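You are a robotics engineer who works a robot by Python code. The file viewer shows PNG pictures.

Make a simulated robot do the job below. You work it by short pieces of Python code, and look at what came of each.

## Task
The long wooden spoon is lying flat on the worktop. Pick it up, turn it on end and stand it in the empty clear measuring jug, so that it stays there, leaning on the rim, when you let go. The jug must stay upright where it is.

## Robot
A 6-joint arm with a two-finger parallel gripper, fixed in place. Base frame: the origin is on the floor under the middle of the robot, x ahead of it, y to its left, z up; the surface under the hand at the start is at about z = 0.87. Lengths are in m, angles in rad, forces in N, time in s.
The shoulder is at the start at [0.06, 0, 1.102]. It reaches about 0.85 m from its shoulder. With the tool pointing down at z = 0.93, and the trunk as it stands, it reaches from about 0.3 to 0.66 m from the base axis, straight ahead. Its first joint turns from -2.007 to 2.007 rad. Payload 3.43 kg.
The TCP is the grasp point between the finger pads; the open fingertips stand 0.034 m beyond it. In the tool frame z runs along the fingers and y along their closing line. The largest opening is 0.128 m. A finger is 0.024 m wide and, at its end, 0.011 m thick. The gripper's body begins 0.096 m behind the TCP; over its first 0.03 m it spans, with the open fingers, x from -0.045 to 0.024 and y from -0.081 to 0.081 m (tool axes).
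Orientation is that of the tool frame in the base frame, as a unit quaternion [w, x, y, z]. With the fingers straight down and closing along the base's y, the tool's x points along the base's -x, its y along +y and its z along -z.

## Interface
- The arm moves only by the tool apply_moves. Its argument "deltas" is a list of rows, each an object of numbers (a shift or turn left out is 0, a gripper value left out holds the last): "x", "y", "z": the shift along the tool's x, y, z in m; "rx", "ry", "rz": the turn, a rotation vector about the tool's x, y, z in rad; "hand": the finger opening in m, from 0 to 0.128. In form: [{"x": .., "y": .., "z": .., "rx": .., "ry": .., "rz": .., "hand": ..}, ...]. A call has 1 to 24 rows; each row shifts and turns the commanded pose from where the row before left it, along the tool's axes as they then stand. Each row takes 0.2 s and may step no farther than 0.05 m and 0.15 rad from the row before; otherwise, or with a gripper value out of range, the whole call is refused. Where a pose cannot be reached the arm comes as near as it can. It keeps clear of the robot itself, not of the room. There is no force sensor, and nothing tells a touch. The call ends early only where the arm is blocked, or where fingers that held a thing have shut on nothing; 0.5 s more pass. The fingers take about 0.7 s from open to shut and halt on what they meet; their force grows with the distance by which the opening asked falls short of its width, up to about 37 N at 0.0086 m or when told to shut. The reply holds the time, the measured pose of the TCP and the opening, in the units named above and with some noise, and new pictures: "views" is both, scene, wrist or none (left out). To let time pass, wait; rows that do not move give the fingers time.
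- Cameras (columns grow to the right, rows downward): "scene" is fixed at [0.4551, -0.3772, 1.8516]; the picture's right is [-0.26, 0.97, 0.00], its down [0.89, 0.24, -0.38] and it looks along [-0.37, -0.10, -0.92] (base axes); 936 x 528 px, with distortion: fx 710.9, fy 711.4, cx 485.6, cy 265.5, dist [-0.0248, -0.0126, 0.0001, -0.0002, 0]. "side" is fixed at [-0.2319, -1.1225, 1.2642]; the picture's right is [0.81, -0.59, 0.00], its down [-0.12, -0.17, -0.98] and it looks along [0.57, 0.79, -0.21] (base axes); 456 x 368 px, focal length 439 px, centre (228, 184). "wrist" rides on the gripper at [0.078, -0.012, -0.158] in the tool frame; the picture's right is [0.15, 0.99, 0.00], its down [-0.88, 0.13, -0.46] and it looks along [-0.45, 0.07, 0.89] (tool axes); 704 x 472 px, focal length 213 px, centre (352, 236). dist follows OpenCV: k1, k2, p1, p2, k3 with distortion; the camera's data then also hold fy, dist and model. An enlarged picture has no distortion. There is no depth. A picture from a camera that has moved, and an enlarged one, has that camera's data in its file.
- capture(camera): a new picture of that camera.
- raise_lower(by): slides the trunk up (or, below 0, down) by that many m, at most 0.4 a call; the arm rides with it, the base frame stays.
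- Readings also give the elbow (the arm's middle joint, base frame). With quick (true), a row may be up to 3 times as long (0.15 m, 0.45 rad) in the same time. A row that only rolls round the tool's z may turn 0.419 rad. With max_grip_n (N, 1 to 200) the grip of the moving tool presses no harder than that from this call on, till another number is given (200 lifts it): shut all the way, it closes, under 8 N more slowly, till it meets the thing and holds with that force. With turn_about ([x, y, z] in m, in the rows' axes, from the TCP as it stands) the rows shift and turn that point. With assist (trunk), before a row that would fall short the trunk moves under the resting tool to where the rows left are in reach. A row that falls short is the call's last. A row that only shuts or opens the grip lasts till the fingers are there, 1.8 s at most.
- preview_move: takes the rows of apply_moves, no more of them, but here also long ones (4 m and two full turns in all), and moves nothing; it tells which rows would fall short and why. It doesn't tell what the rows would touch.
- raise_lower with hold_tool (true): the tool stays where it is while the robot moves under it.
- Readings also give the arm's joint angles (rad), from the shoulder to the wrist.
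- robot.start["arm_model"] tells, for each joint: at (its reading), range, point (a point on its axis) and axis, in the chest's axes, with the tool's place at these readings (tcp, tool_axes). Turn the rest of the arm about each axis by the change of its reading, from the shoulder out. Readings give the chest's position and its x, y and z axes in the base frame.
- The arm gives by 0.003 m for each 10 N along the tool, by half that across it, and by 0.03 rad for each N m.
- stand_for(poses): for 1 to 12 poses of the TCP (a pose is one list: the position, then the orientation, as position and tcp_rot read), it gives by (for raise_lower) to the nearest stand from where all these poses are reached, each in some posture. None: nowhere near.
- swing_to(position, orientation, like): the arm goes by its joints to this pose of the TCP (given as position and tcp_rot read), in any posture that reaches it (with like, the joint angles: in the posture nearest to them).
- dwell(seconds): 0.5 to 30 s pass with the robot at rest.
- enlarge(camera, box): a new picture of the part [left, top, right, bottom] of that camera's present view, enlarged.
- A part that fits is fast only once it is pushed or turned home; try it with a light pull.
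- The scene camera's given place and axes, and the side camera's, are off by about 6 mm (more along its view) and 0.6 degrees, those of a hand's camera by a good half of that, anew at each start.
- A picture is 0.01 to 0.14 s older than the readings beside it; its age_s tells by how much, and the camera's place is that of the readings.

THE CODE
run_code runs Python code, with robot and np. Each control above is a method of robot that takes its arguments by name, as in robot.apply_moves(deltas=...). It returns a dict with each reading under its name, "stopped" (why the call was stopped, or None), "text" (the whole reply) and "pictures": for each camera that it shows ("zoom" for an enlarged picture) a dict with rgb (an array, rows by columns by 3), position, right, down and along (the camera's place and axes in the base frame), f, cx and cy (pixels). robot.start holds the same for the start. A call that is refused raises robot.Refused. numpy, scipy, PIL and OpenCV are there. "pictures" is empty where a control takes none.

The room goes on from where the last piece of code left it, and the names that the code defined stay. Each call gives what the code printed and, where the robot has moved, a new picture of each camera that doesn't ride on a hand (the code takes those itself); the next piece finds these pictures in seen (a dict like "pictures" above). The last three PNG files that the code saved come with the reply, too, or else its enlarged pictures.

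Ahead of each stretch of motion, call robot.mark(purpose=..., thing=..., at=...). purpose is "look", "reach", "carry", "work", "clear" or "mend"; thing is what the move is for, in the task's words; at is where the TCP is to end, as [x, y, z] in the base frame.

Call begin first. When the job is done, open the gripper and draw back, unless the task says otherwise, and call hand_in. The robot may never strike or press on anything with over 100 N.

Request:
begin()

```text
The code runs in /workdir/runs/start0.
clock: 0.0
position: [0.0481, -0.3714, 1.2763]
tcp_rot: [0.0, 0.0, 1.0, 0.0]
width: 0.1279
joint angles: [1.604, 0.234, 0.0, 0.958, 0.0, 1.95, -1.604]
elbow: [0.0565, -0.101, 1.3862]
trunk travel left (down, up): [-0.782, 0.208]
chest position: [-0.0003, -0.0003, 1.1018]
chest axes: [[1.0, 0.0, 0.0], [0.0, 1.0, 0.0], [0.0, 0.0, 1.0]]
at 0 s; pictures: scene, side
```

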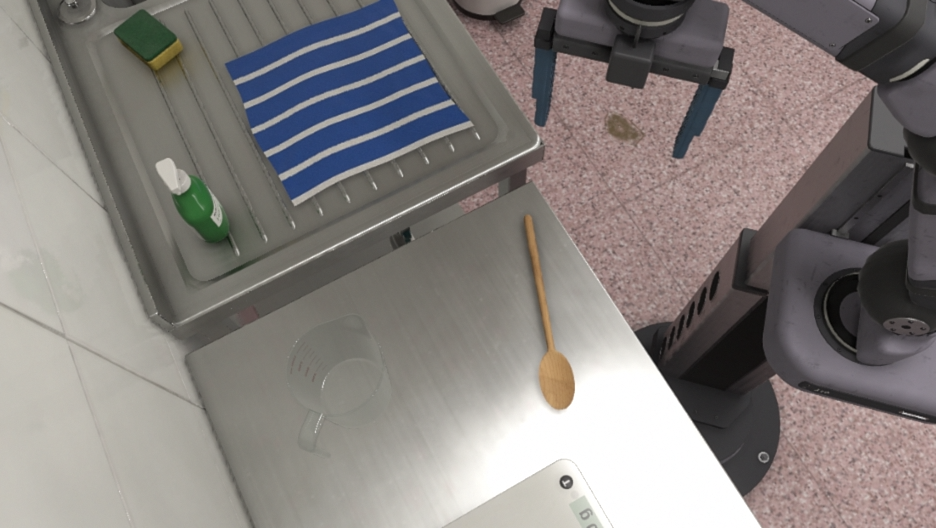

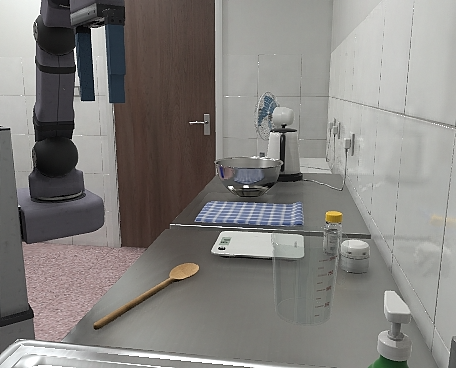

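```python
import pprint
s=robot.start
for k,v in s.items():
    if k!='pictures': print(k, v)
for k,p in s['pictures'].items():
    print(k,{a:(b if a!='rgb' else b.shape) for a,b in p.items()})
z1=robot.enlarge(camera='scene',box=[260,290,440,470])
z2=robot.enlarge(camera='scene',box=[440,200,660,420])
z3=robot.enlarge(camera='side',box=[250,215,370,335])
print(z1['text'])
print({a:(b if a!='rgb' else b.shape) for a,b in z1['pictures']['zoom'].items()})
```

```text
stopped None
text clock: 0.0
position: [0.0481, -0.3714, 1.2763]
tcp_rot: [0.0, 0.0, 1.0, 0.0]
width: 0.1279
joint angles: [1.604, 0.234, 0.0, 0.958, 0.0, 1.95, -1.604]
elbow: [0.0565, -0.101, 1.3862]
trunk travel left (down, up): [-0.782, 0.208]
chest position: [-0.0003, -0.0003, 1.1018]
chest axes: [[1.0, 0.0, 0.0], [0.0, 1.0, 0.0], [0.0, 0.0, 1.0]]
clock 0.0
position [0.0481, -0.3714, 1.2763]
tcp_rot [0.0, 0.0, 1.0, 0.0]
width 0.1279
joint angles [1.604, 0.234, 0.0, 0.958, 0.0, 1.95, -1.604]
elbow [0.0565, -0.101, 1.3862]
trunk travel left (down, up) [-0.782, 0.208]
chest position [-0.0003, -0.0003, 1.1018]
chest axes [[1.0, 0.0, 0.0], [0.0, 1.0, 0.0], [0.0, 0.0, 1.0]]
arm_model {'at': [1.60466, 0.2344, 0.0, 0.95836, 0.0, 1.94883, -1.60448], 'range': [[-1.95477, 1.95477], [-0.31416, 2.70526], [0.0, 0.0], [0.03491, 2.56563], [-2.86234, 2.86234], [-2.00713, 2.00713], [-3.00197, 3.00197]], 'point': [[0.06, 0.0, -0.1], [0.06, 0.0, 0.0], [0.0593, -0.0207, 0.0867], [0.0565, -0.103, 0.2807], [0.0539, -0.1801, 0.3491], [0.0474, -0.3715, 0.4251], [0.0474, -0.3715, 0.3551]], 'axis': [[0.0, 0.0, -1.0], [0.9994, -0.0338, 0.0], [0.0, 0.0, 0.0], [0.9994, -0.0338, 0.0], [-0.0315, -0.9289, 0.3691], [0.9994, -0.0339, 0.0], [-0.0001, -0.0001, -1.0]], 'slides': [False, False, False, False, False, False, False], 'tcp': [0.0474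, -0.3715, 0.1741], 'tool_axes': [[-1.0, 0.0002, 0.0001], [0.0002, 1.0, -0.0001], [-0.0001, -0.0001, -1.0]]}
scene {'position': array([ 0.4551, -0.3772,  1.8516]), 'right': array([-0.2565,  0.9666,  0.    ]), 'down': array([ 0.8936,  0.2371, -0.3811]), 'along': array([-0.3684, -0.0977, -0.9245]), 'f': 710.9, 'cx': 485.6, 'cy': 265.5, 'fy': 711.4, 'dist': array([-0.0248, -0.0126,  0.0001, -0.0002,  0.    ]), 'model': 'radial', 'age_s': 0.024, 'rgb': (528, 936, 3)}
wrist {'position': array([-0.0295, -0.3831,  1.4325]), 'right': array([-1.461e-01,  9.893e-01, -9.000e-04]), 'down': array([0.8799, 0.1304, 0.457 ]), 'along': array([ 0.4522,  0.066 , -0.8895]), 'f': 212.8, 'cx': 352.0, 'cy': 236.0, 'age_s': 0.032, 'rgb': (472, 704, 3)}
side {'position': array([-0.2319, -1.1225,  1.2642]), 'right': array([ 0.8106, -0.5856,  0.    ]), 'down': array([-0.1238, -0.1714, -0.9774]), 'along': array([ 0.5724,  0.7922, -0.2115]), 'f': 439.4, 'cx': 228.0, 'cy': 184.0, 'age_s': 0.035, 'rgb': (368, 456, 3)}
2.91 times; it has an f, cx and cy of its own
{'position': array([ 0.4551, -0.3772,  1.8516]), 'right': array([-0.2565,  0.9666,  0.    ]), 'down': array([ 0.8936,  0.2371, -0.3811]), 'along': array([-0.3684, -0.0977, -0.9245]), 'f': 2066.2, 'cx': 863.5, 'cy': -71.2, 'age_s': 0.024, 'rgb': (526, 936, 3)}
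at 0 s; pictures: 002_zoom.png, 003_zoom.png, 004_zoom.png
```

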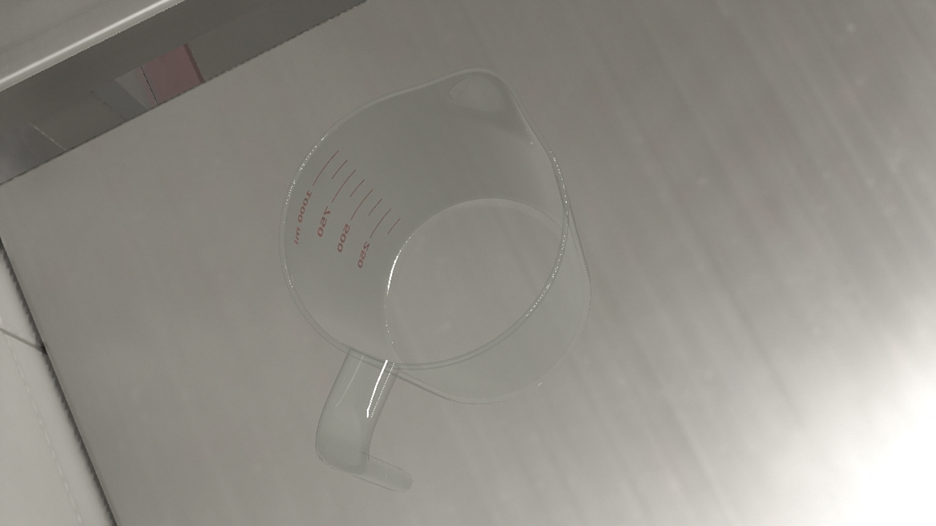

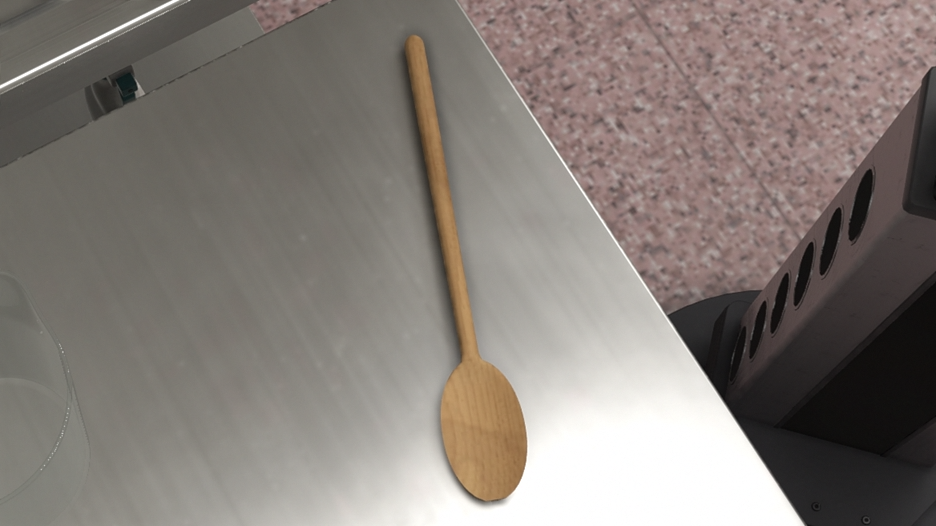

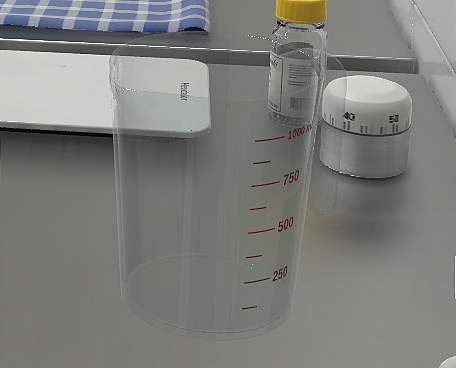

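```python
from PIL import Image
import cv2
z4=robot.enlarge(camera='side',box=[85,250,205,340])
w0=robot.capture(camera='wrist')
Image.fromarray(z4['pictures']['zoom']['rgb']).resize((1368,1104),Image.BICUBIC).save('a.png')
Image.fromarray(w0['pictures']['wrist']['rgb']).resize((1408,944),Image.BICUBIC).save('b.png')
Image.fromarray(z3['pictures']['zoom']['rgb']).resize((1368,1104),Image.BICUBIC).save('c.png')
def ray(p,u,v):
    if 'dist' in p:
        K=np.array([[p['f'],0,p['cx']],[0,p['fy'],p['cy']],[0,0,1]])
        x,y=cv2.undistortPoints(np.array([[[u,v]]],float),K,p['dist'])[0,0]
    else:
        x=(u-p['cx'])/p['f']; y=(v-p['cy'])/p['f']
    d=p['along']+x*p['right']+y*p['down']
    return np.array(p['position']),d/np.linalg.norm(d)
def onz(p,u,v,z):
    o,d=ray(p,u,v); return o+d*(z-o[2])/d[2]
def proj(p,X):
    X=np.atleast_2d(X)-p['position']
    x=X@p['right']/(X@p['along']); y=X@p['down']/(X@p['along'])
    if 'dist' in p:
        k=p['dist']; r2=x*x+y*y; s=1+k[0]*r2+k[1]*r2*r2
        x,y=x*s+2*k[2]*x*y+k[3]*(r2+2*x*x), y*s+k[2]*(r2+2*y*y)+2*k[3]*x*y
    return np.stack([p['cx']+p['f']*x,p['cy']+p.get('fy',p['f'])*y],1)
def tri(*obs):
    A=np.zeros((3,3));b=np.zeros(3);R=[]
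    for p,u,v in obs:
        o,d=ray(p,u,v);M=np.eye(3)-np.outer(d,d);A+=M;b+=M@o;R.append((o,M))
    X=np.linalg.solve(A,b)
    return X,[float(np.linalg.norm(M@(X-o))) for o,M in R]
Z1,Z2,Z3,Z4=[z['pictures']['zoom'] for z in (z1,z2,z3,z4)]
for z in (0.87,0.878):
    print(onz(Z2,414,36,z),onz(Z2,470,358,z),onz(Z2,493,500,z),onz(Z1,488,301,z))
```

```text
[-0.03382988 -0.43999981  0.87      ] [ 0.16584255 -0.35742837  0.87      ] [ 0.24498105 -0.32575302  0.87      ] [ 0.29615602 -0.60517154  0.87      ]
[-0.02984512 -0.439488    0.878     ] [ 0.16819999 -0.3575895   0.878     ] [ 0.24669351 -0.32617231  0.878     ] [ 0.29745141 -0.60331358  0.878     ]
at 0 s; pictures: a.png, b.png, c.png
```

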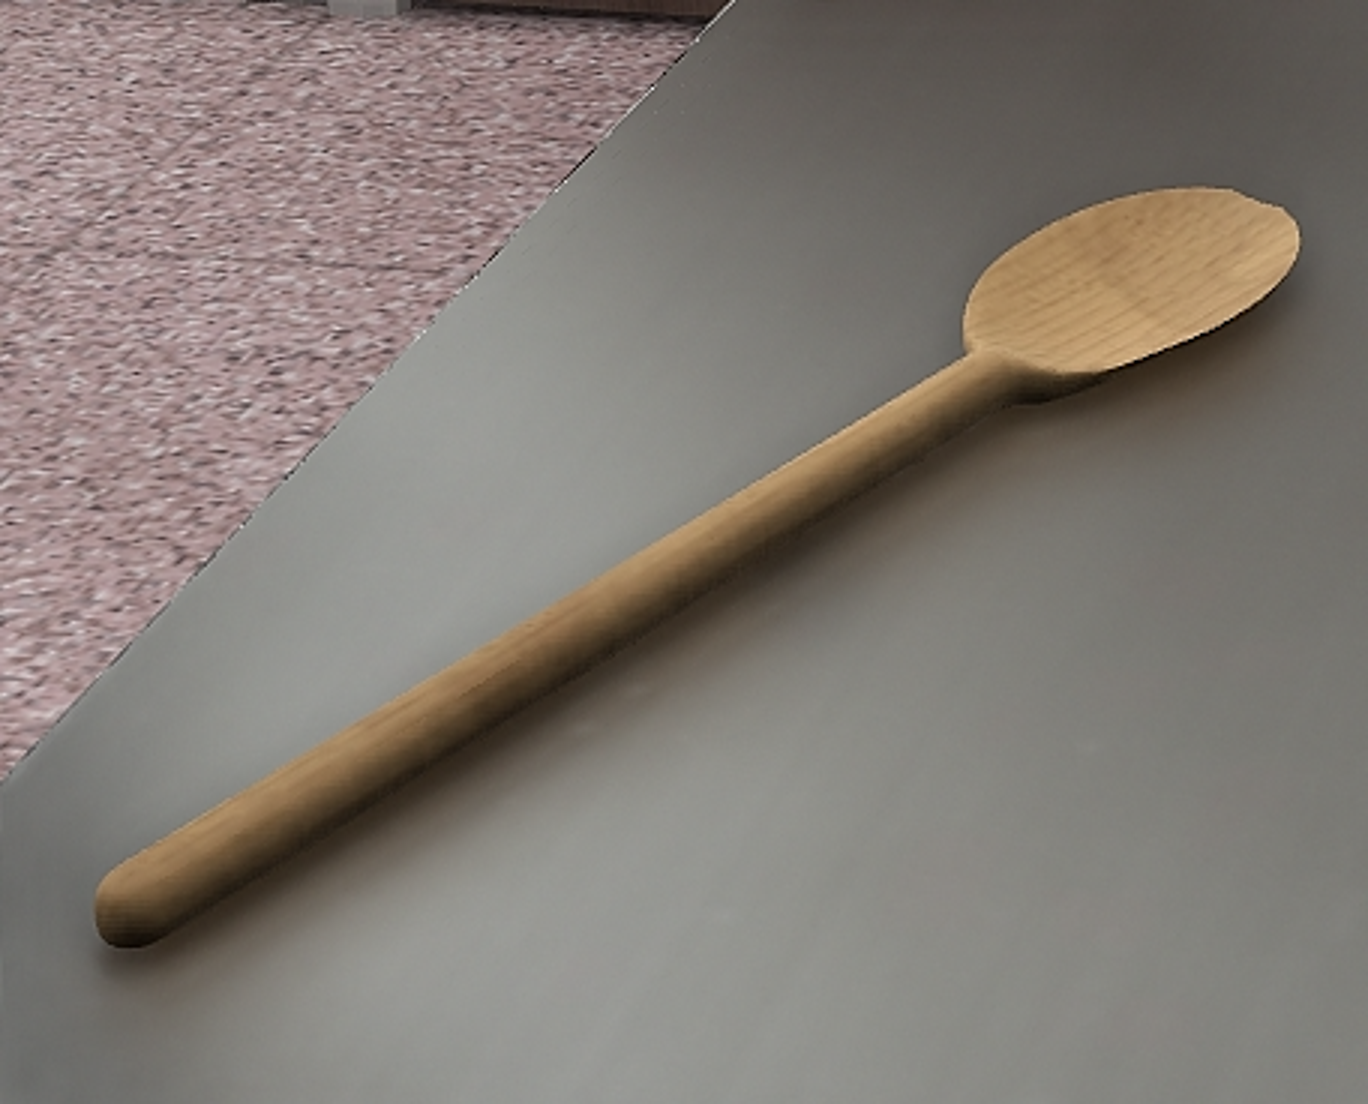

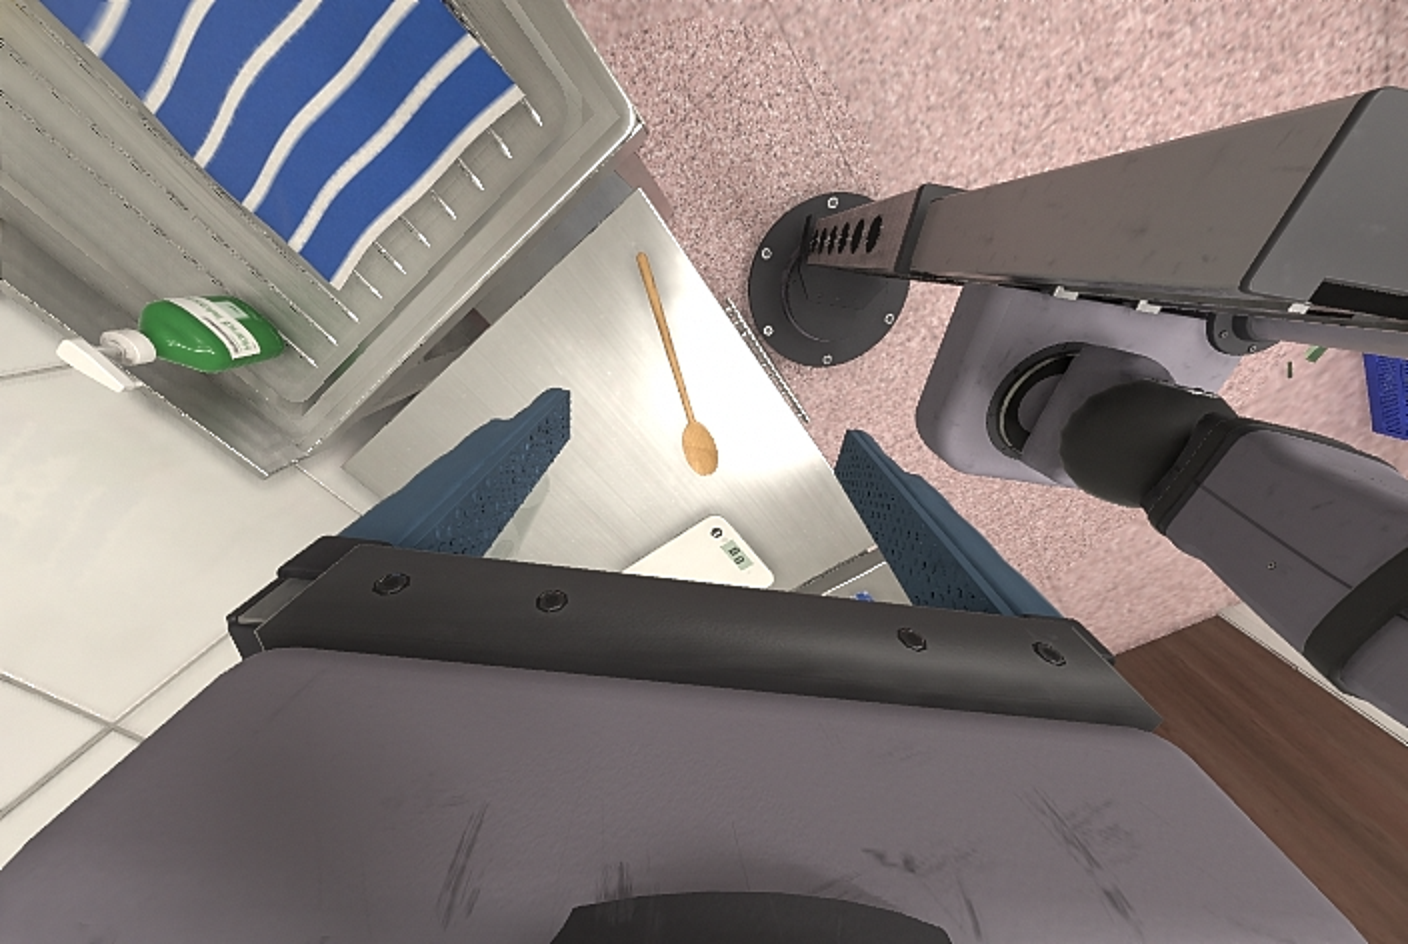

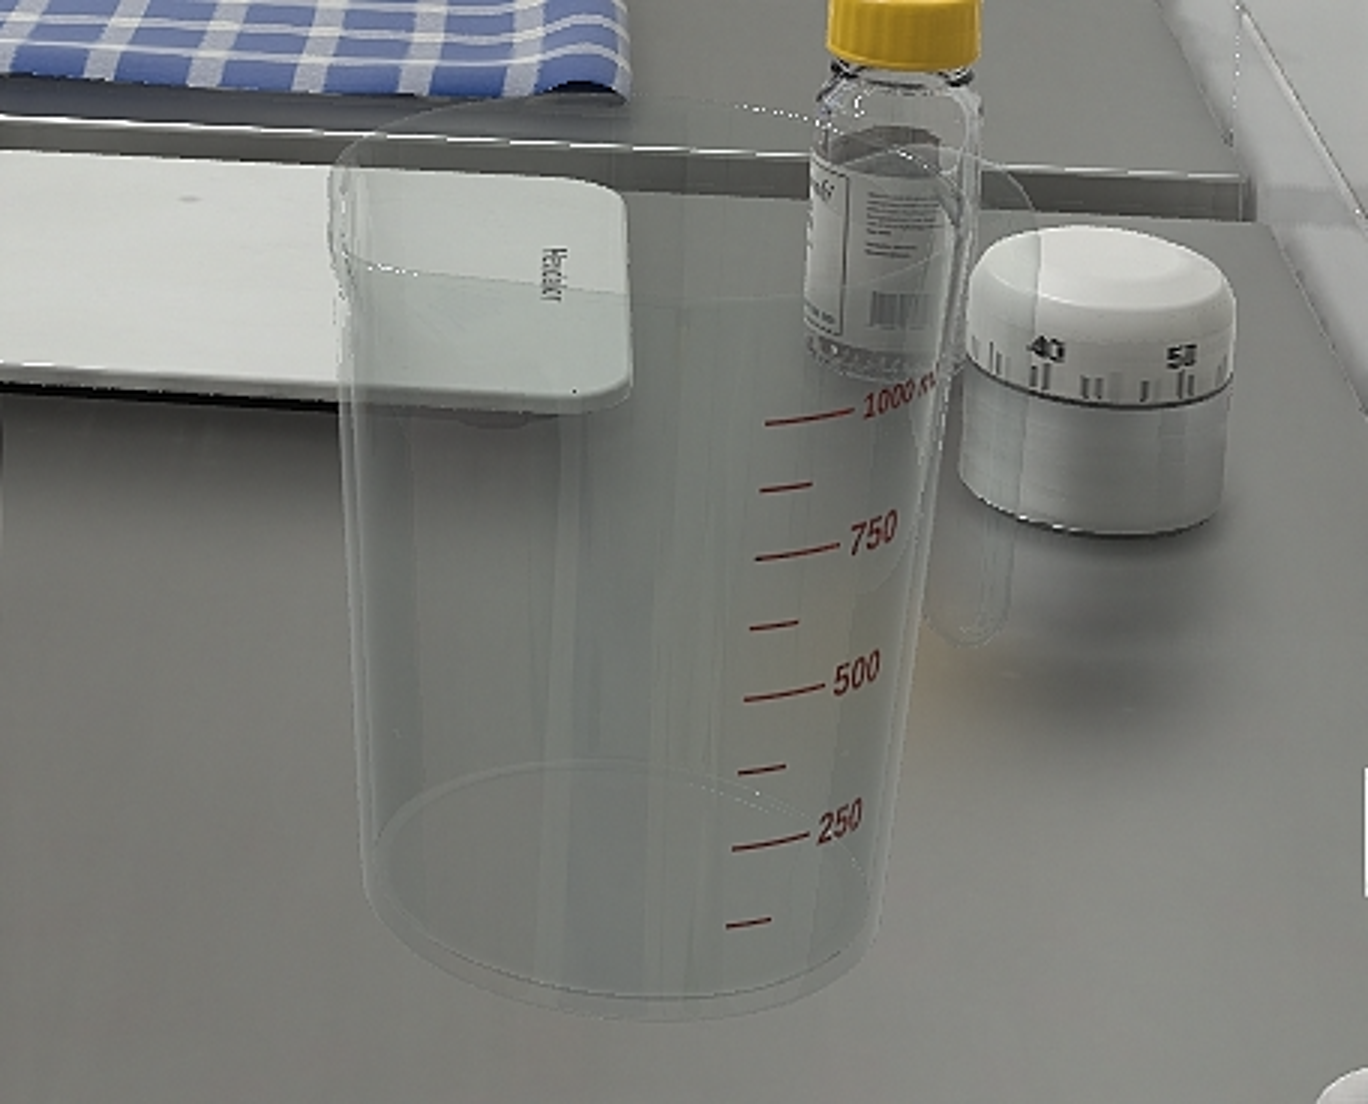

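```python
W0=w0['pictures']['wrist']; SC=s['pictures']['scene']; SD=s['pictures']['side']
def d3(u,v): return ((u+.5)/3-.5,(v+.5)/3-.5)
def d2(u,v): return ((u+.5)/2-.5,(v+.5)/2-.5)
feat={'end':[(Z2,415,44),(Z4,*d3(132,905)),(W0,*d2(642,258))],
'neck':[(Z2,471,360),(Z4,*d3(1003,360)),(W0,*d2(693,422))],
'tip':[(Z2,493,500),(Z4,*d3(1260,200)),(W0,*d2(706,475))],
}
for k,o in feat.items():
    print(k,tri(*o),tri(o[0],o[1])[0],tri(o[1],o[2])[0],tri(o[0],o[2])[0])
    print('   ',[onz(*a,0.878).round(4) for a in o])
print('1000',tri((Z1,338,151),(Z3,*d3(766,424))), tri((Z1,313,185),(Z3,*d3(853,410))))
print('250',tri((Z1,390,209),(Z3,*d3(733,850))))
print('corner',tri((SC,532,182),(W0,*d2(638,188))),tri((SC,186,356),(W0,*d2(343,467))))
from scipy.optimize import least_squares
def circ(p,pts,z):
    P=np.array([onz(p,u,v,z)[:2] for u,v in pts])
    r=least_squares(lambda q:np.linalg.norm(P-q[:2],axis=1)-q[2],[*P.mean(0),.05])
    return r.x.round(4),np.abs(r.fun).max().round(4)
rimS=[(280,240),(290,190),(322,138),(289,290),(320,335),(400,368),(470,356),(530,315),(561,260),(569,210),(555,160)]
rimD=[d3(*q) for q in [(335,165),(400,122),(500,99),(620,93),(740,106),(820,122),(910,155),(960,215),(900,275),(800,297),(700,300)]]
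baseS=[(591,290),(580,338),(541,385),(480,404),(430,392)]
baseD=[d3(*q) for q in [(365,890),(420,965),(520,1005),(660,1022),(790,1003),(878,935)]]
for z in (1.0,1.02,1.03,1.04,1.05): print(z,circ(Z1,rimS,z),circ(Z3,rimD,z))
for z in (0.86,0.87,0.88): print(z,circ(Z1,baseS,z),circ(Z3,baseD,z))
# spoon widths
print(np.linalg.norm(onz(Z2,406,60,.878)-onz(Z2,427,57,.878)),np.linalg.norm(onz(Z2,459,340,.878)-onz(Z2,475,337,.878)),np.linalg.norm(onz(Z2,441,435,.885)-onz(Z2,525,422,.885)))
```

```text
end (array([-0.01870398, -0.44707131,  0.87792631]), [0.01097448112785191, 0.0036008145378936787, 0.00880880734298578]) [-0.02077926 -0.44040875  0.87376528] [-0.01695683 -0.4542397   0.87777837] [-0.01420724 -0.44390235  0.90187956]
    [array([-0.0245, -0.4375,  0.878 ]), array([-0.0196, -0.4542,  0.878 ]), array([-0.0145, -0.4549,  0.878 ])]
neck (array([ 0.17343298, -0.36364084,  0.88133027]), [0.007472366843489532, 0.0022000713867433553, 0.006052982978897585]) [ 0.17291624 -0.35897901  0.87873875] [ 0.17394569 -0.36867573  0.8818605 ] [ 0.17278777 -0.36320473  0.88981198]
    [array([ 0.1692, -0.3567,  0.878 ]), array([ 0.1758, -0.3616,  0.878 ]), array([ 0.1772, -0.3691,  0.878 ])]
tip (array([ 0.24981066, -0.33316322,  0.8836977 ]), [0.006916709919375735, 0.002063790646364036, 0.007222237743054988]) [ 0.24924846 -0.32773209  0.88047571] [ 0.24873926 -0.33882353  0.88554231] [ 0.24969315 -0.33348825  0.89047233]
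    [array([ 0.2467, -0.3262,  0.878 ]), array([ 0.2537, -0.325 ,  0.878 ]), array([ 0.2562, -0.3392,  0.878 ])]
1000 (array([ 0.2741639 , -0.6640585 ,  0.99221395]), [0.0050362682420920755, 0.005036268242092268]) (array([ 0.29102999, -0.669092  ,  0.99240225]), [0.004975330601294927, 0.004975330601295018])
250 (array([ 0.27646985, -0.65860141,  0.90777072]), [0.005233677194672851, 0.005233677194672787])
corner (array([-0.07869767, -0.45332361,  0.89720661]), [0.008531769013362604, 0.008531769013362495]) (array([ 0.31103573, -0.8484513 ,  0.89350625]), [0.0018042658626802655, 0.0018042658626804065])
1.0 (array([ 0.2934, -0.6114,  0.0604]), np.float64(0.0006)) (array([ 0.3359, -0.5807,  0.0628]), np.float64(0.0015))
1.02 (array([ 0.2972, -0.6059,  0.059 ]), np.float64(0.0006)) (array([ 0.2929, -0.6217,  0.0581]), np.float64(0.0014))
1.03 (array([ 0.2991, -0.6031,  0.0583]), np.float64(0.0006)) (array([ 0.2714, -0.6422,  0.0557]), np.float64(0.0014))
1.04 (array([ 0.301 , -0.6004,  0.0576]), np.float64(0.0006)) (array([ 0.2499, -0.6627,  0.0533]), np.float64(0.0013))
1.05 (array([ 0.3029, -0.5976,  0.0569]), np.float64(0.0005)) (array([ 0.2284, -0.6832,  0.0509]), np.float64(0.0012))
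0.86 (array([ 0.2934, -0.6091,  0.0508]), np.float64(0.0003)) (array([ 0.3183, -0.5976,  0.0515]), np.float64(0.001))
0.87 (array([ 0.295 , -0.6067,  0.0502]), np.float64(0.0003)) (array([ 0.3047, -0.6106,  0.0502]), np.float64(0.001))
0.88 (array([ 0.2966, -0.6044,  0.0497]), np.float64(0.0003)) (array([ 0.291 , -0.6235,  0.049 ]), np.float64(0.001))
0.013576130201970914 0.009756926246171742 0.04946702226188248
at 0 s; pictures: none, as the robot has not moved
```

```python
from scipy.spatial.transform import Rotation as Rot, Slerp
def RQ(q): return Rot.from_quat([q[1],q[2],q[3],q[0]]).as_matrix()
def QR(R):
    q=Rot.from_matrix(R).as_quat(); return [float(q[3]),float(q[0]),float(q[1]),float(q[2])]
P0=np.array(s['position']);R0=RQ(s['tcp_rot'])
def tips(P,R,w):
    return np.array([P+R@np.array([x,sg*(w/2+t),0.034]) for sg in(-1,1) for x in(-.012,.012) for t in (0,.011)])
def show(p,X,name,sc=1):
    im=cv2.resize(p['rgb'],None,fx=sc,fy=sc,interpolation=cv2.INTER_CUBIC).copy()
    for u,v in proj(p,X):
        cv2.circle(im,(int(round((u+.5)*sc-.5)),int(round((v+.5)*sc-.5))),2,(255,0,0),-1)
    Image.fromarray(im).save(name)
F1=robot.enlarge(camera='scene',box=[515,70,725,180])['pictures']['zoom']
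F2=robot.enlarge(camera='side',box=[65,55,141,116])['pictures']['zoom']
F3=robot.enlarge(camera='wrist',box=[250,115,460,255])['pictures']['zoom']
T=tips(P0,R0,.1279)
show(F1,T,'a.png',1.5);show(F2,T,'b.png',3);show(F3,T,'c.png',2)
print(T);print(proj(F1,T)*1.5);print(proj(F2,T)*3);print(proj(F3,T)*2)
```

```text
[[ 0.0601  -0.43535  1.2423 ]
 [ 0.0601  -0.44635  1.2423 ]
 [ 0.0361  -0.43535  1.2423 ]
 [ 0.0361  -0.44635  1.2423 ]
 [ 0.0601  -0.30745  1.2423 ]
 [ 0.0601  -0.29645  1.2423 ]
 [ 0.0361  -0.30745  1.2423 ]
 [ 0.0361  -0.29645  1.2423 ]]
[[ 102.78668508  441.20710695]
 [  32.14836411  425.32596516]
 [ 139.34331221  312.02408501]
 [  69.51291164  296.52842435]
 [ 939.99502584  629.43106506]
 [1013.39292582  645.93262457]
 [ 966.78092006  495.63598307]
 [1039.30505859  511.72939556]]
[[1104.16634584  861.55074738]
 [1153.637147    864.60059523]
 [ 849.34009711  866.38116211]
 [ 896.5894209   869.55208979]
 [ 606.38417909  830.86274885]
 [ 569.27460656  828.57496399]
 [ 375.17476828  834.5596703 ]
 [ 339.91766937  832.19354732]]
[[ 236.84095129  710.95460005]
 [ 159.71496757  700.63270484]
 [ 237.6197402   551.03071316]
 [ 156.19696813  539.53697319]
 [1095.31388794  825.84542238]
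 [1166.00455224  835.30606838]
 [1141.76700739  678.66126806]
 [1216.04314653  689.14618041]]
at 0 s; pictures: a.png, b.png, c.png
```

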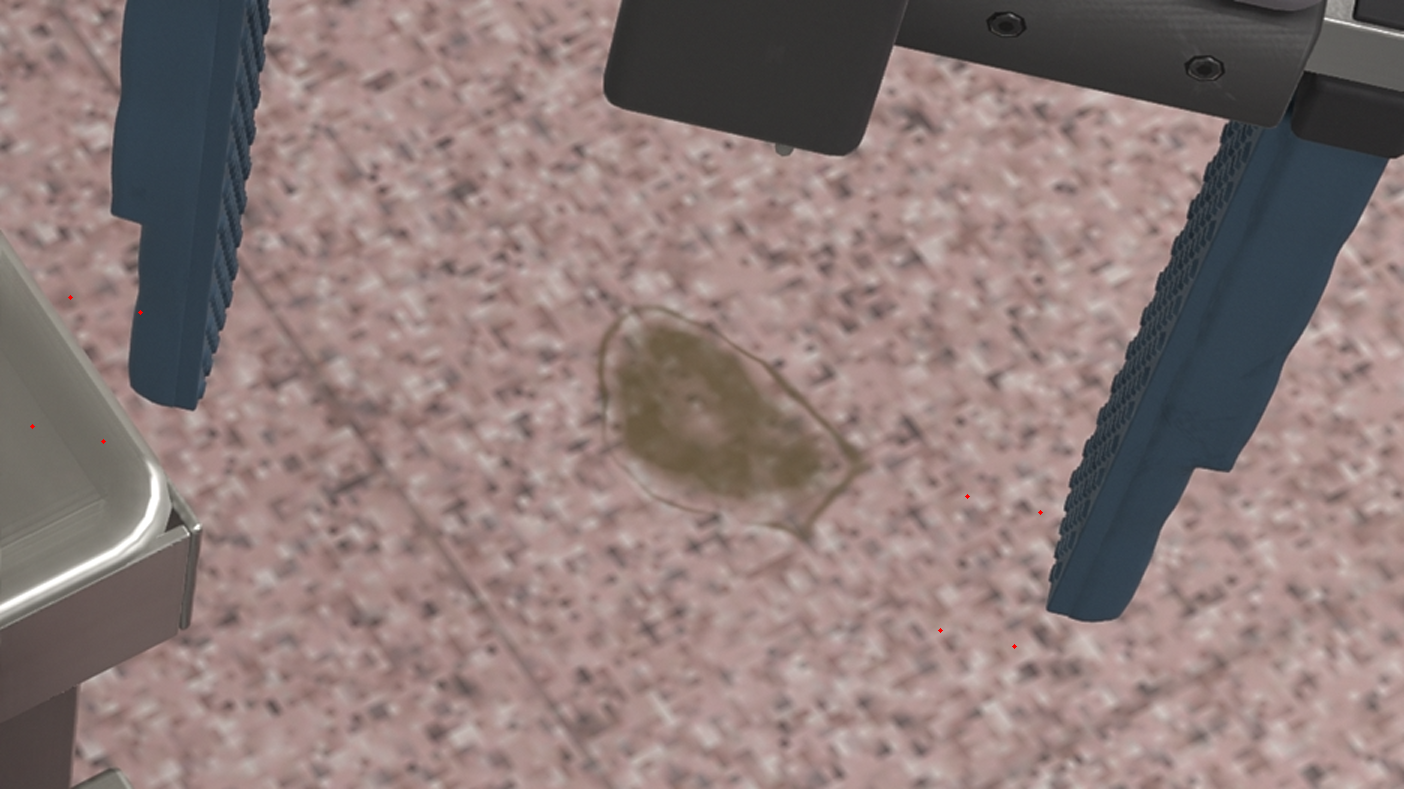

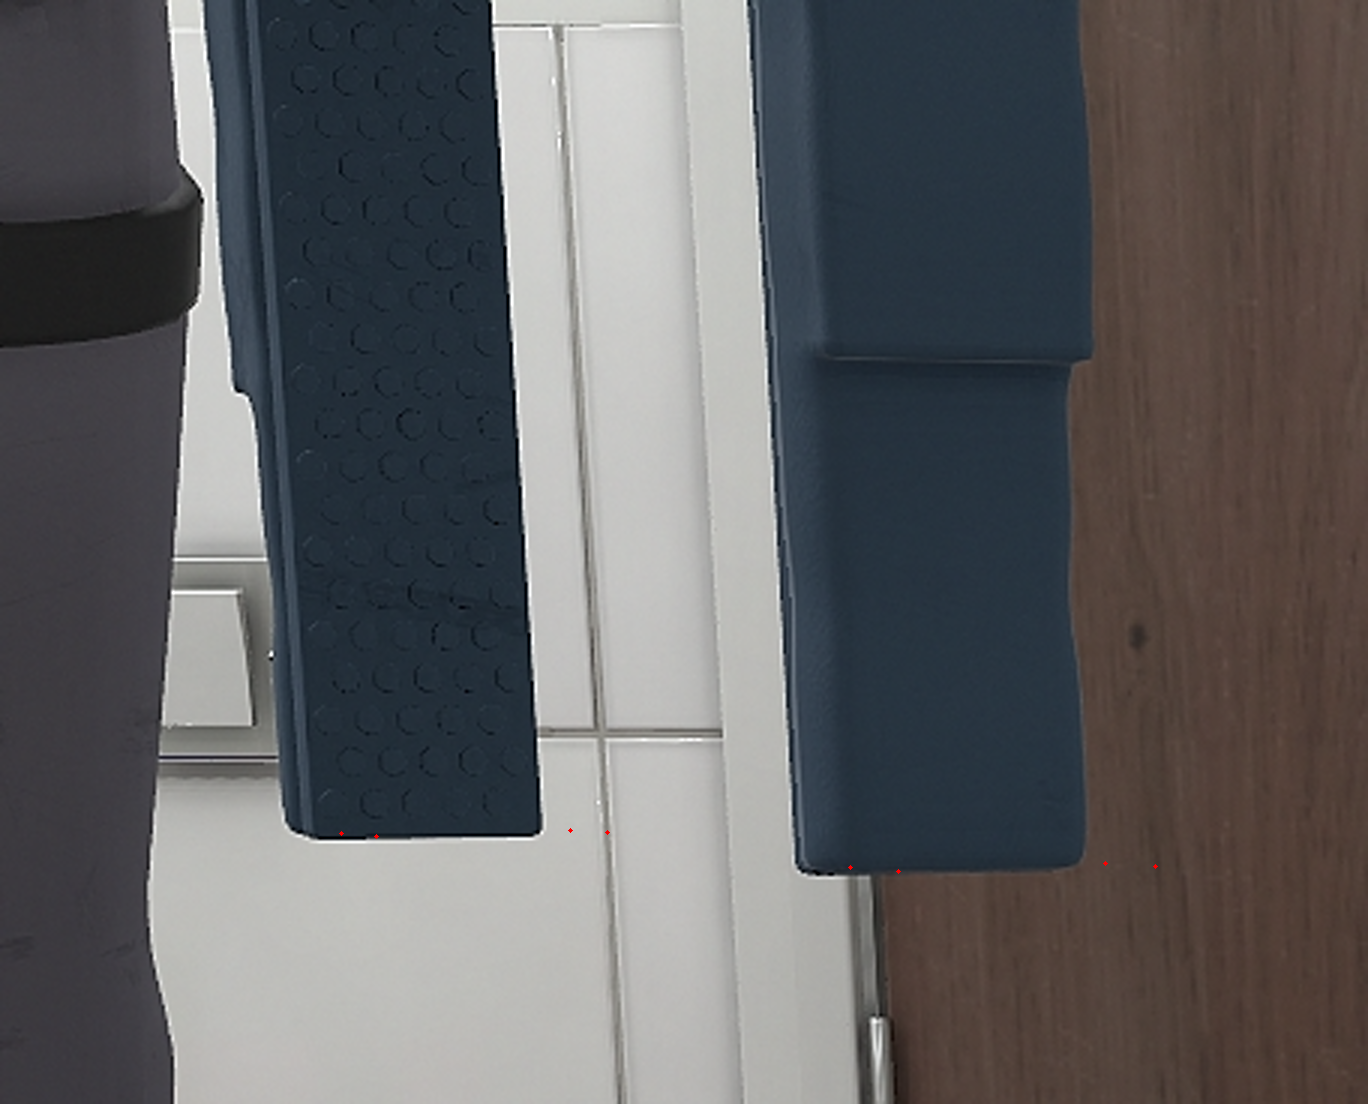

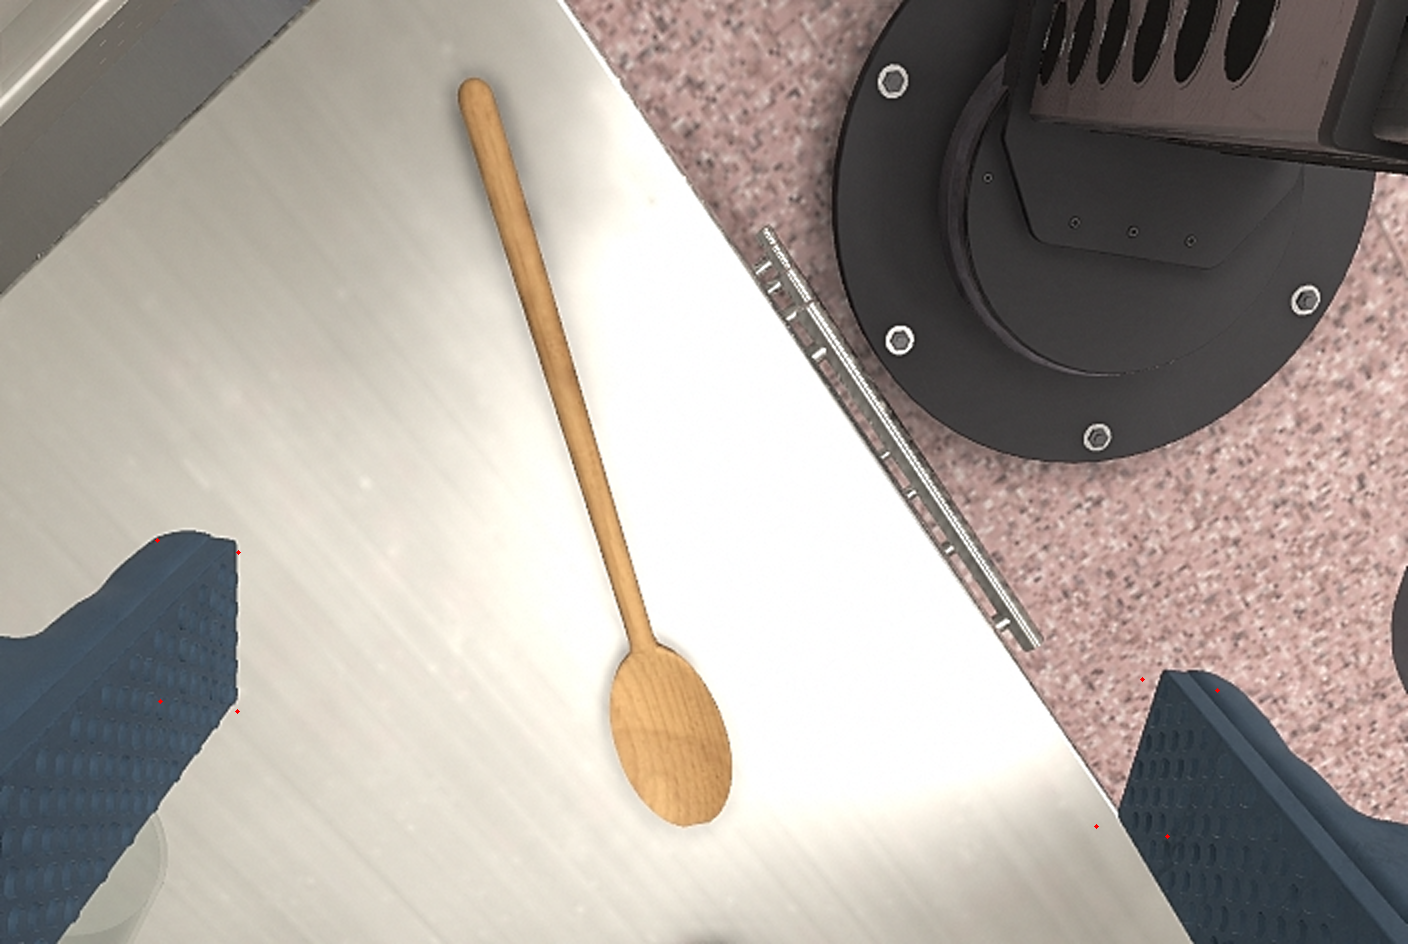

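```python
def dn(u,v,n): return ((u+.5)/n-.5,(v+.5)/n-.5)
def corr(p,c):
    # c: rot(3), trans(3) in camera axes
    A=np.stack([p['right'],p['down'],p['along']],1)
    B=A@Rot.from_rotvec(c[:3]).as_matrix()
    q=dict(p);q['position']=p['position']+A@c[3:];q['right'],q['down'],q['along']=B.T
    return q
Tt=tips(P0,R0,.1279+.002)
known=[(0,F1,dn(195,409,1.5),Tt[0]),(0,F1,dn(1046,609,1.5),Tt[4]),
(1,F2,dn(541,835,3),Tt[4]),(1,F2,dn(310,839,3),Tt[6]),(1,F2,dn(797,873,3),Tt[2]),
(2,F3,dn(237,700,2),Tt[0]),(2,F3,dn(236,541,2),Tt[2]),(2,F3,dn(1119,816,2),Tt[4]),(2,F3,dn(1164,670,2),Tt[6])]
obs={'end':[(0,Z2,(415,45)),(1,Z4,d3(136,905)),(2,F3,d2(475,95))],
'neck':[(0,Z2,(470.5,358)),(1,Z4,d3(992,372)),(2,F3,d2(644,645))],
'tip':[(0,Z2,(493,500)),(1,Z4,d3(1260,200)),(2,F3,d2(695,825))],
'm1':[(0,Z1,(338,151)),(1,Z3,d3(766,424))],
'm2':[(0,Z1,(313,185)),(1,Z3,d3(853,410))],
'btn':[(0,SC,(566,482)),(2,W0,d2(716,532))],
'c1':[(0,SC,(532,182)),(2,W0,d2(638,188))],
'c2':[(0,SC,(186,356)),(2,W0,d2(343,467))],
't1':[(0,SC,(295,206)),(2,W0,d2(337,291))],
't2':[(0,SC,(473,126)),(2,W0,d2(526,95))],
}
def BA():
    names=list(obs)
    X0=np.array([tri(*[(p,*uv) for _,p,uv in obs[n]])[0] for n in names])
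    sg=np.array([.007,.007,.007,.005,.005,.008])
    def res(x):
        C=x[:18].reshape(3,6);X=x[18:].reshape(-1,3)
        r=[C[0]/sg,C[1]/sg,C[2]/(sg*.6)]
        for i,p,uv,Y in known:
            dist=np.linalg.norm(Y-p['position'])
            r.append((proj(corr(p,C[i]),Y)[0]-uv)/(p['f']*(.0004 if i==2 else .0008)/dist))
        for n,Y in zip(names,X):
            for i,p,uv in obs[n]:
                r.append((proj(corr(p,C[i]),Y)[0]-uv)/1.2)
        return np.concatenate(r)
    r=least_squares(res,np.r_[np.zeros(18),X0.ravel()],loss='soft_l1',x_scale=.01)
    cov=np.linalg.inv(r.jac.T@r.jac);sd=np.sqrt(np.diag(cov))
    C=r.x[:18].reshape(3,6);X=dict(zip(names,r.x[18:].reshape(-1,3)))
    print(C.round(4));print(r.fun.round(1))
    for j,n in enumerate(names): print(n,X[n].round(4),sd[18+3*j:21+3*j].round(4))
    return C,X
C,X=BA()
for z in (1.01,1.015,1.02): print(z,circ(corr(Z1,C[0]),rimS,z),circ(corr(Z3,C[1]),rimD,z))
for z in (0.865,0.87,0.875): print(z,circ(corr(Z1,C[0]),baseS,z),circ(corr(Z3,C[1]),baseD,z))
print('spout',onz(corr(Z1,C[0]),487,70,1.015),'handle',onz(corr(Z1,C[0]),340,465,1.01))
```

```text
[[-0.0042 -0.0154 -0.0132 -0.0019  0.0022 -0.0005]
 [ 0.0008  0.0098 -0.0027 -0.0009 -0.0003 -0.003 ]
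 [ 0.0005  0.0001  0.0025 -0.0016  0.0014  0.0022]]
[-0.6 -2.2 -1.9 -0.4  0.4 -0.1  0.1  1.4 -0.4 -0.2 -0.1 -0.4  0.1  0.
  0.6 -0.5  0.5  0.5 -0.2  0.   0.1  0.1  0.   0.1 -0.  -0.1 -0.3  0.1
 -0.2  0.7  0.3 -0.6 -0.7  0.7  0.4 -0.5 -0.7  0.1 -0.2 -0.1  0.4  0.1
  0.2  0.1  0.2 -0.1 -0.1 -0.5  0.5 -0.2  0.3  0.1 -0.4  0.1  0.1 -0.
  0.1 -0.  -0.1  0.  -0.1  0.  -0.1 -0.   0.4  0.  -0.2 -0.1  0.2  0.
  0.   0.  -0.  -0.  -0.3 -0.3  0.5  0.2  0.3  0.3 -0.4 -0.1]
end [-0.0128 -0.4552  0.8764] [0.0013 0.0014 0.0023]
neck [ 0.1779 -0.3712  0.8791] [0.0015 0.0014 0.0023]
tip [ 0.256  -0.3388  0.8826] [0.0018 0.0015 0.0024]
m1 [ 0.2841 -0.6715  0.9929] [0.002  0.0021 0.0021]
m2 [ 0.3012 -0.6763  0.9931] [0.0021 0.0021 0.0022]
btn [ 0.3475 -0.3105  0.8893] [0.0025 0.0022 0.0065]
c1 [-0.081  -0.4659  0.8674] [0.0031 0.0022 0.0076]
c2 [ 0.3257 -0.871   0.8696] [0.003  0.0048 0.0071]
t1 [ 0.0714 -0.7961  0.8999] [0.0026 0.0042 0.0067]
t2 [-0.1389 -0.5777  0.8929] [0.0035 0.003  0.0081]
1.01 (array([ 0.3074, -0.6194,  0.0598]), np.float64(0.0006)) (array([ 0.3229, -0.6041,  0.061 ]), np.float64(0.0015))
1.015 (array([ 0.3083, -0.618 ,  0.0594]), np.float64(0.0006)) (array([ 0.3119, -0.6143,  0.0598]), np.float64(0.0015))
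1.02 (array([ 0.3092, -0.6166,  0.0591]), np.float64(0.0006)) (array([ 0.301 , -0.6245,  0.0586]), np.float64(0.0015))
0.865 (array([ 0.3073, -0.6197,  0.0505]), np.float64(0.0002)) (array([ 0.3182, -0.6089,  0.0511]), np.float64(0.0011))
0.87 (array([ 0.3081, -0.6185,  0.0503]), np.float64(0.0002)) (array([ 0.3113, -0.6153,  0.0505]), np.float64(0.0011))
0.875 (array([ 0.3088, -0.6173,  0.05  ]), np.float64(0.0002)) (array([ 0.3044, -0.6217,  0.0499]), np.float64(0.0011))
spout [ 0.23794436 -0.61579679  1.015     ] handle [ 0.40850879 -0.6174669   1.01      ]
at 0 s; pictures: none, as the robot has not moved
```

```python
am=s['arm_model']
def fk(q,chest=np.array(s['chest position'])):
    R=np.eye(3);t=np.zeros(3);pts=[]
    for i in range(7):
        ax=np.array(am['axis'][i]);p=np.array(am['point'][i]);pts.append(R@p+t+chest)
        if not ax.any(): continue
        Ri=Rot.from_rotvec(ax/np.linalg.norm(ax)*(q[i]-am['at'][i])).as_matrix()
        t=t+R@(p-Ri@p);R=R@Ri
    return R@np.array(am['tcp'])+t+chest,R@np.array(am['tool_axes']).T,np.array(pts)
def ik(P,R,q0):
    def f(q):
        p,r,_=fk(q);return np.r_[p-P,.3*Rot.from_matrix(r@R.T).as_rotvec(),1e-4*(q-q0)]
    r=least_squares(f,q0);return r.x,np.abs(r.fun[:6]).max()
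def Rtool(head,pitch):
    h=np.array([np.cos(np.radians(head)),np.sin(np.radians(head)),0]);th=np.radians(pitch);up=np.array([0,0,1.])
    x=-(h*np.cos(th)-up*np.sin(th));z=-(h*np.sin(th)+up*np.cos(th))
    return np.stack([x,np.cross(z,x),z],1)
def rows(P,R,poses,hands=None):
    out=[]
    for i,(p,r) in enumerate(poses):
        d=R.T@(p-P);w=Rot.from_matrix(R.T@r).as_rotvec()
        row=dict(zip(['x','y','z','rx','ry','rz'],map(float,np.r_[d,w])))
        if hands is not None and hands[i] is not None: row['hand']=float(hands[i])
        out.append(row);P,R=p,r
    return out
def lim(rs): return max(np.linalg.norm([r['x'],r['y'],r['z']]) for r in rs),max(np.linalg.norm([r['rx'],r['ry'],r['rz']]) for r in rs)
def sm(t): t=np.clip(t,0,1);return t*t*(3-2*t)
sd=X['neck']-X['end'];sd/=np.linalg.norm(sd);head=np.degrees(np.arctan2(sd[1],sd[0]))
G=X['end']+sd*(np.dot(X['tip']-X['end'],sd)-0.22)
Pg=np.array([G[0],G[1],0.906]);Rg=Rtool(head,0)
tipT=Rg.T@(X['tip']-Pg);print(head,G,tipT)
J=np.array([0.3085,-0.618,0.87])
for H in (45,60,70):
    h=Rtool(H,0)[:,0]*-1
    q=np.array(s['joint angles']);print('H',H)
    L=[(Pg,Rg),(Pg+[0.02,-0.02,.15],Rtool(30,15)),(Pg+[.1,-.1,.3],Rtool(40,45))]
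    for tp,pi in ((J+[0,0,.19],85),(J+h*.02+[0,0,.08],78),(J+h*.04+[0,0,.01],65),(J+h*.042+[0,0,.006],56)):
        R=Rtool(H,pi);L.append((tp-R@tipT,R))
    for p,r in L:
        q,e=ik(p,r,q);print(p.round(3),q.round(2),round(e,4),fk(q)[2][5].round(3))
    print(robot.preview_move(deltas=rows(P0,R0,L))['text'])
```

```text
23.785376300664694 [ 0.05401171 -0.42582286  0.87732785] [-0.21994949 -0.00180997  0.02342656]
H 45
[ 0.054 -0.426  0.906] [ 1.58  0.53  0.    1.79  0.    0.81 -2.  ] 0.0 [ 0.054 -0.426  1.157]
[ 0.074 -0.446  1.056] [ 1.4   0.31 -0.    1.63 -0.27  1.13 -1.82] 0.0 [ 0.13  -0.413  1.298]
[ 0.154 -0.526  1.206] [ 1.06  0.48  0.    1.09 -0.78  1.44 -1.7 ] 0.0 [ 0.29  -0.412  1.384]
[ 0.31  -0.614  1.281] [ 0.8   1.14 -0.    0.23 -1.49  1.51 -1.77] 0.0183 [ 0.461 -0.411  1.291]
[ 0.305 -0.619  1.17 ] [ 0.82  1.26 -0.    0.23 -1.36  1.53 -1.65] 0.0089 [ 0.466 -0.432  1.219]
[ 0.285 -0.639  1.089] [ 0.89  1.3  -0.    0.23 -1.13  1.46 -1.65] 0.0079 [ 0.435 -0.465  1.193]
[ 0.264 -0.66   1.071] [ 0.97  1.28 -0.    0.23 -0.97  1.41 -1.72] 0.013 [ 0.395 -0.492  1.207]
would fall short: row 4, 5, 6, 7 (row 4: the arm is stretched; short by 0.069 m and 0.244 rad; no clear posture reaches the last pose from here; it does with the tool turned by [-0.209, -0.209, 0.436] rad about the base axes; with assist the robot looks for a place from which the rows are in reach)
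H 60
[ 0.054 -0.426  0.906] [ 1.58  0.53  0.    1.79  0.    0.81 -2.  ] 0.0 [ 0.054 -0.426  1.157]
[ 0.074 -0.446  1.056] [ 1.4   0.31 -0.    1.63 -0.27  1.13 -1.82] 0.0 [ 0.13  -0.413  1.298]
[ 0.154 -0.526  1.206] [ 1.06  0.48  0.    1.09 -0.78  1.44 -1.7 ] 0.0 [ 0.29  -0.412  1.384]
[ 0.309 -0.613  1.281] [ 0.81  0.82  0.    0.78 -1.49  1.28 -1.56] 0.0 [ 0.434 -0.397  1.303]
[ 0.306 -0.62   1.17 ] [ 0.83  0.86  0.    0.98 -1.44  1.22 -1.36] 0.0 [ 0.428 -0.407  1.222]
[ 0.291 -0.645  1.089] [ 0.91  0.96  0.    0.88 -1.21  1.11 -1.47] 0.0 [ 0.405 -0.448  1.195]
[ 0.276 -0.67   1.071] [ 0.99  1.1   0.    0.57 -0.96  1.13 -1.76] 0.0 [ 0.38  -0.49   1.212]
every row is in reach
H 70
[ 0.054 -0.426  0.906] [ 1.58  0.53  0.    1.79  0.    0.81 -2.  ] 0.0 [ 0.054 -0.426  1.157]
[ 0.074 -0.446  1.056] [ 1.4   0.31 -0.    1.63 -0.27  1.13 -1.82] 0.0 [ 0.13  -0.413  1.298]
[ 0.154 -0.526  1.206] [ 1.06  0.48  0.    1.09 -0.78  1.44 -1.7 ] 0.0 [ 0.29  -0.412  1.384]
[ 0.308 -0.613  1.281] [ 0.85  0.62  0.    1.14 -1.57  1.07 -1.41] 0.0 [ 0.394 -0.379  1.303]
[ 0.306 -0.62   1.17 ] [ 0.87  0.7   0.    1.27 -1.57  1.02 -1.23] 0.0 [ 0.39  -0.389  1.222]
[ 0.296 -0.647  1.089] [ 0.94  0.82  0.    1.14 -1.31  0.89 -1.41] 0.0 [ 0.374 -0.433  1.195]
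[ 0.286 -0.675  1.071] [ 1.02  0.94  0.    0.86 -0.99  0.89 -1.76] 0.0 [ 0.357 -0.48   1.212]
every row is in reach
at 0 s; pictures: scene, side
```

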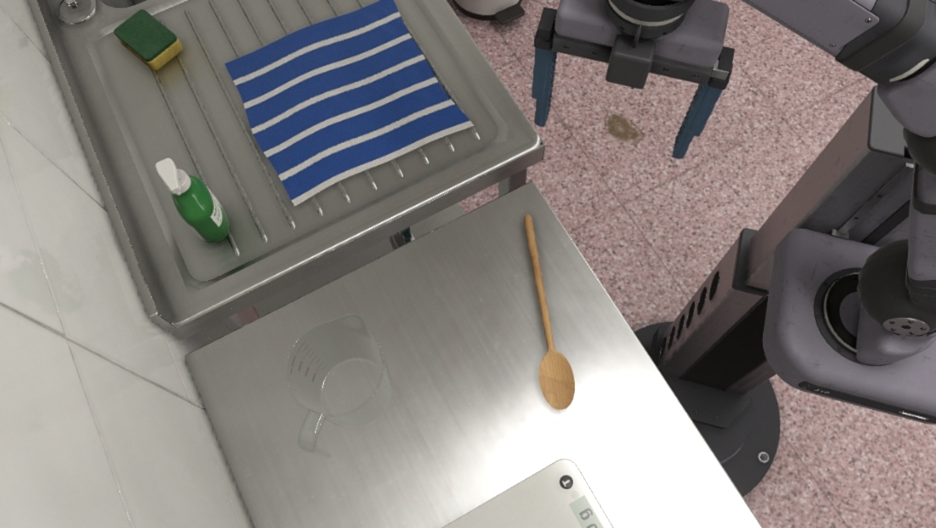

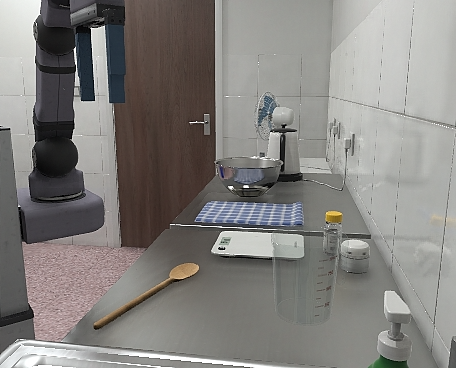

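```python
Ppre=Pg+[0,0,0.04]
N=11;L=[];Hs=[]
for i in range(1,N+1):
    t=i/N;a=sm(t);b=sm(t/0.85)
    p=np.r_[P0[:2]+(Ppre-P0)[:2]*b,P0[2]+(Ppre-P0)[2]*a]
    L.append((p,Rtool(head*b,0)));Hs.append(0.128+(0.05-0.128)*min(1,i/8))
rs=rows(P0,R0,L,Hs);print(lim(rs),robot.preview_move(deltas=rs)['text'])
robot.mark(purpose='reach',thing='long wooden spoon',at=Pg.tolist())
r1=robot.apply_moves(deltas=rs,views='wrist');print(r1['text'])
Pc,Rc=L[-1]
W1=r1['pictures']['wrist']
show(corr(W1,C[2]),np.vstack([X['end'],X['neck'],X['tip'],G,tips(np.array(r1['position']),RQ(r1['tcp_rot']),r1['width']+.002)]),'a.png',2)
W1z=robot.enlarge(camera='wrist',box=[250,110,460,290])['pictures']['zoom']
show(corr(W1z,C[2]),np.vstack([X['end'],X['neck'],X['tip'],G,G+sd*.04,G-sd*.04,tips(np.array(r1['position']),RQ(r1['tcp_rot']),r1['width']+.002)]),'b.png',2)
S1z=robot.enlarge(camera='side',box=[85,250,205,340])['pictures']['zoom']
show(corr(S1z,C[1]),np.vstack([X['end'],X['neck'],X['tip'],G,tips(np.array(r1['position']),RQ(r1['tcp_rot']),r1['width']+.002)]),'c.png',3)
```

```text
(np.float64(0.04570943606065479), np.float64(0.06625164179064409)) every row is in reach
clock: 2.6
position: [0.0537, -0.425, 0.9443]
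tcp_rot: [0.0, -0.208, 0.978, 0.0]
width: 0.0498
joint angles: [1.588, 0.464, 0.0, 1.761, 0.002, 0.92, -2.007]
elbow: [0.0592, -0.1637, 1.3491]
joints allow a turn about the tool's z of: [4.887, -0.873]
trunk travel left (down, up): [-0.782, 0.208]
chest position: [-0.0003, -0.0003, 1.1018]
chest axes: [[1.0, 0.0, 0.0], [0.0, 1.0, 0.0], [0.0, 0.0, 1.0]]
at 3 s; pictures: scene, side, a.png, b.png, c.png
```

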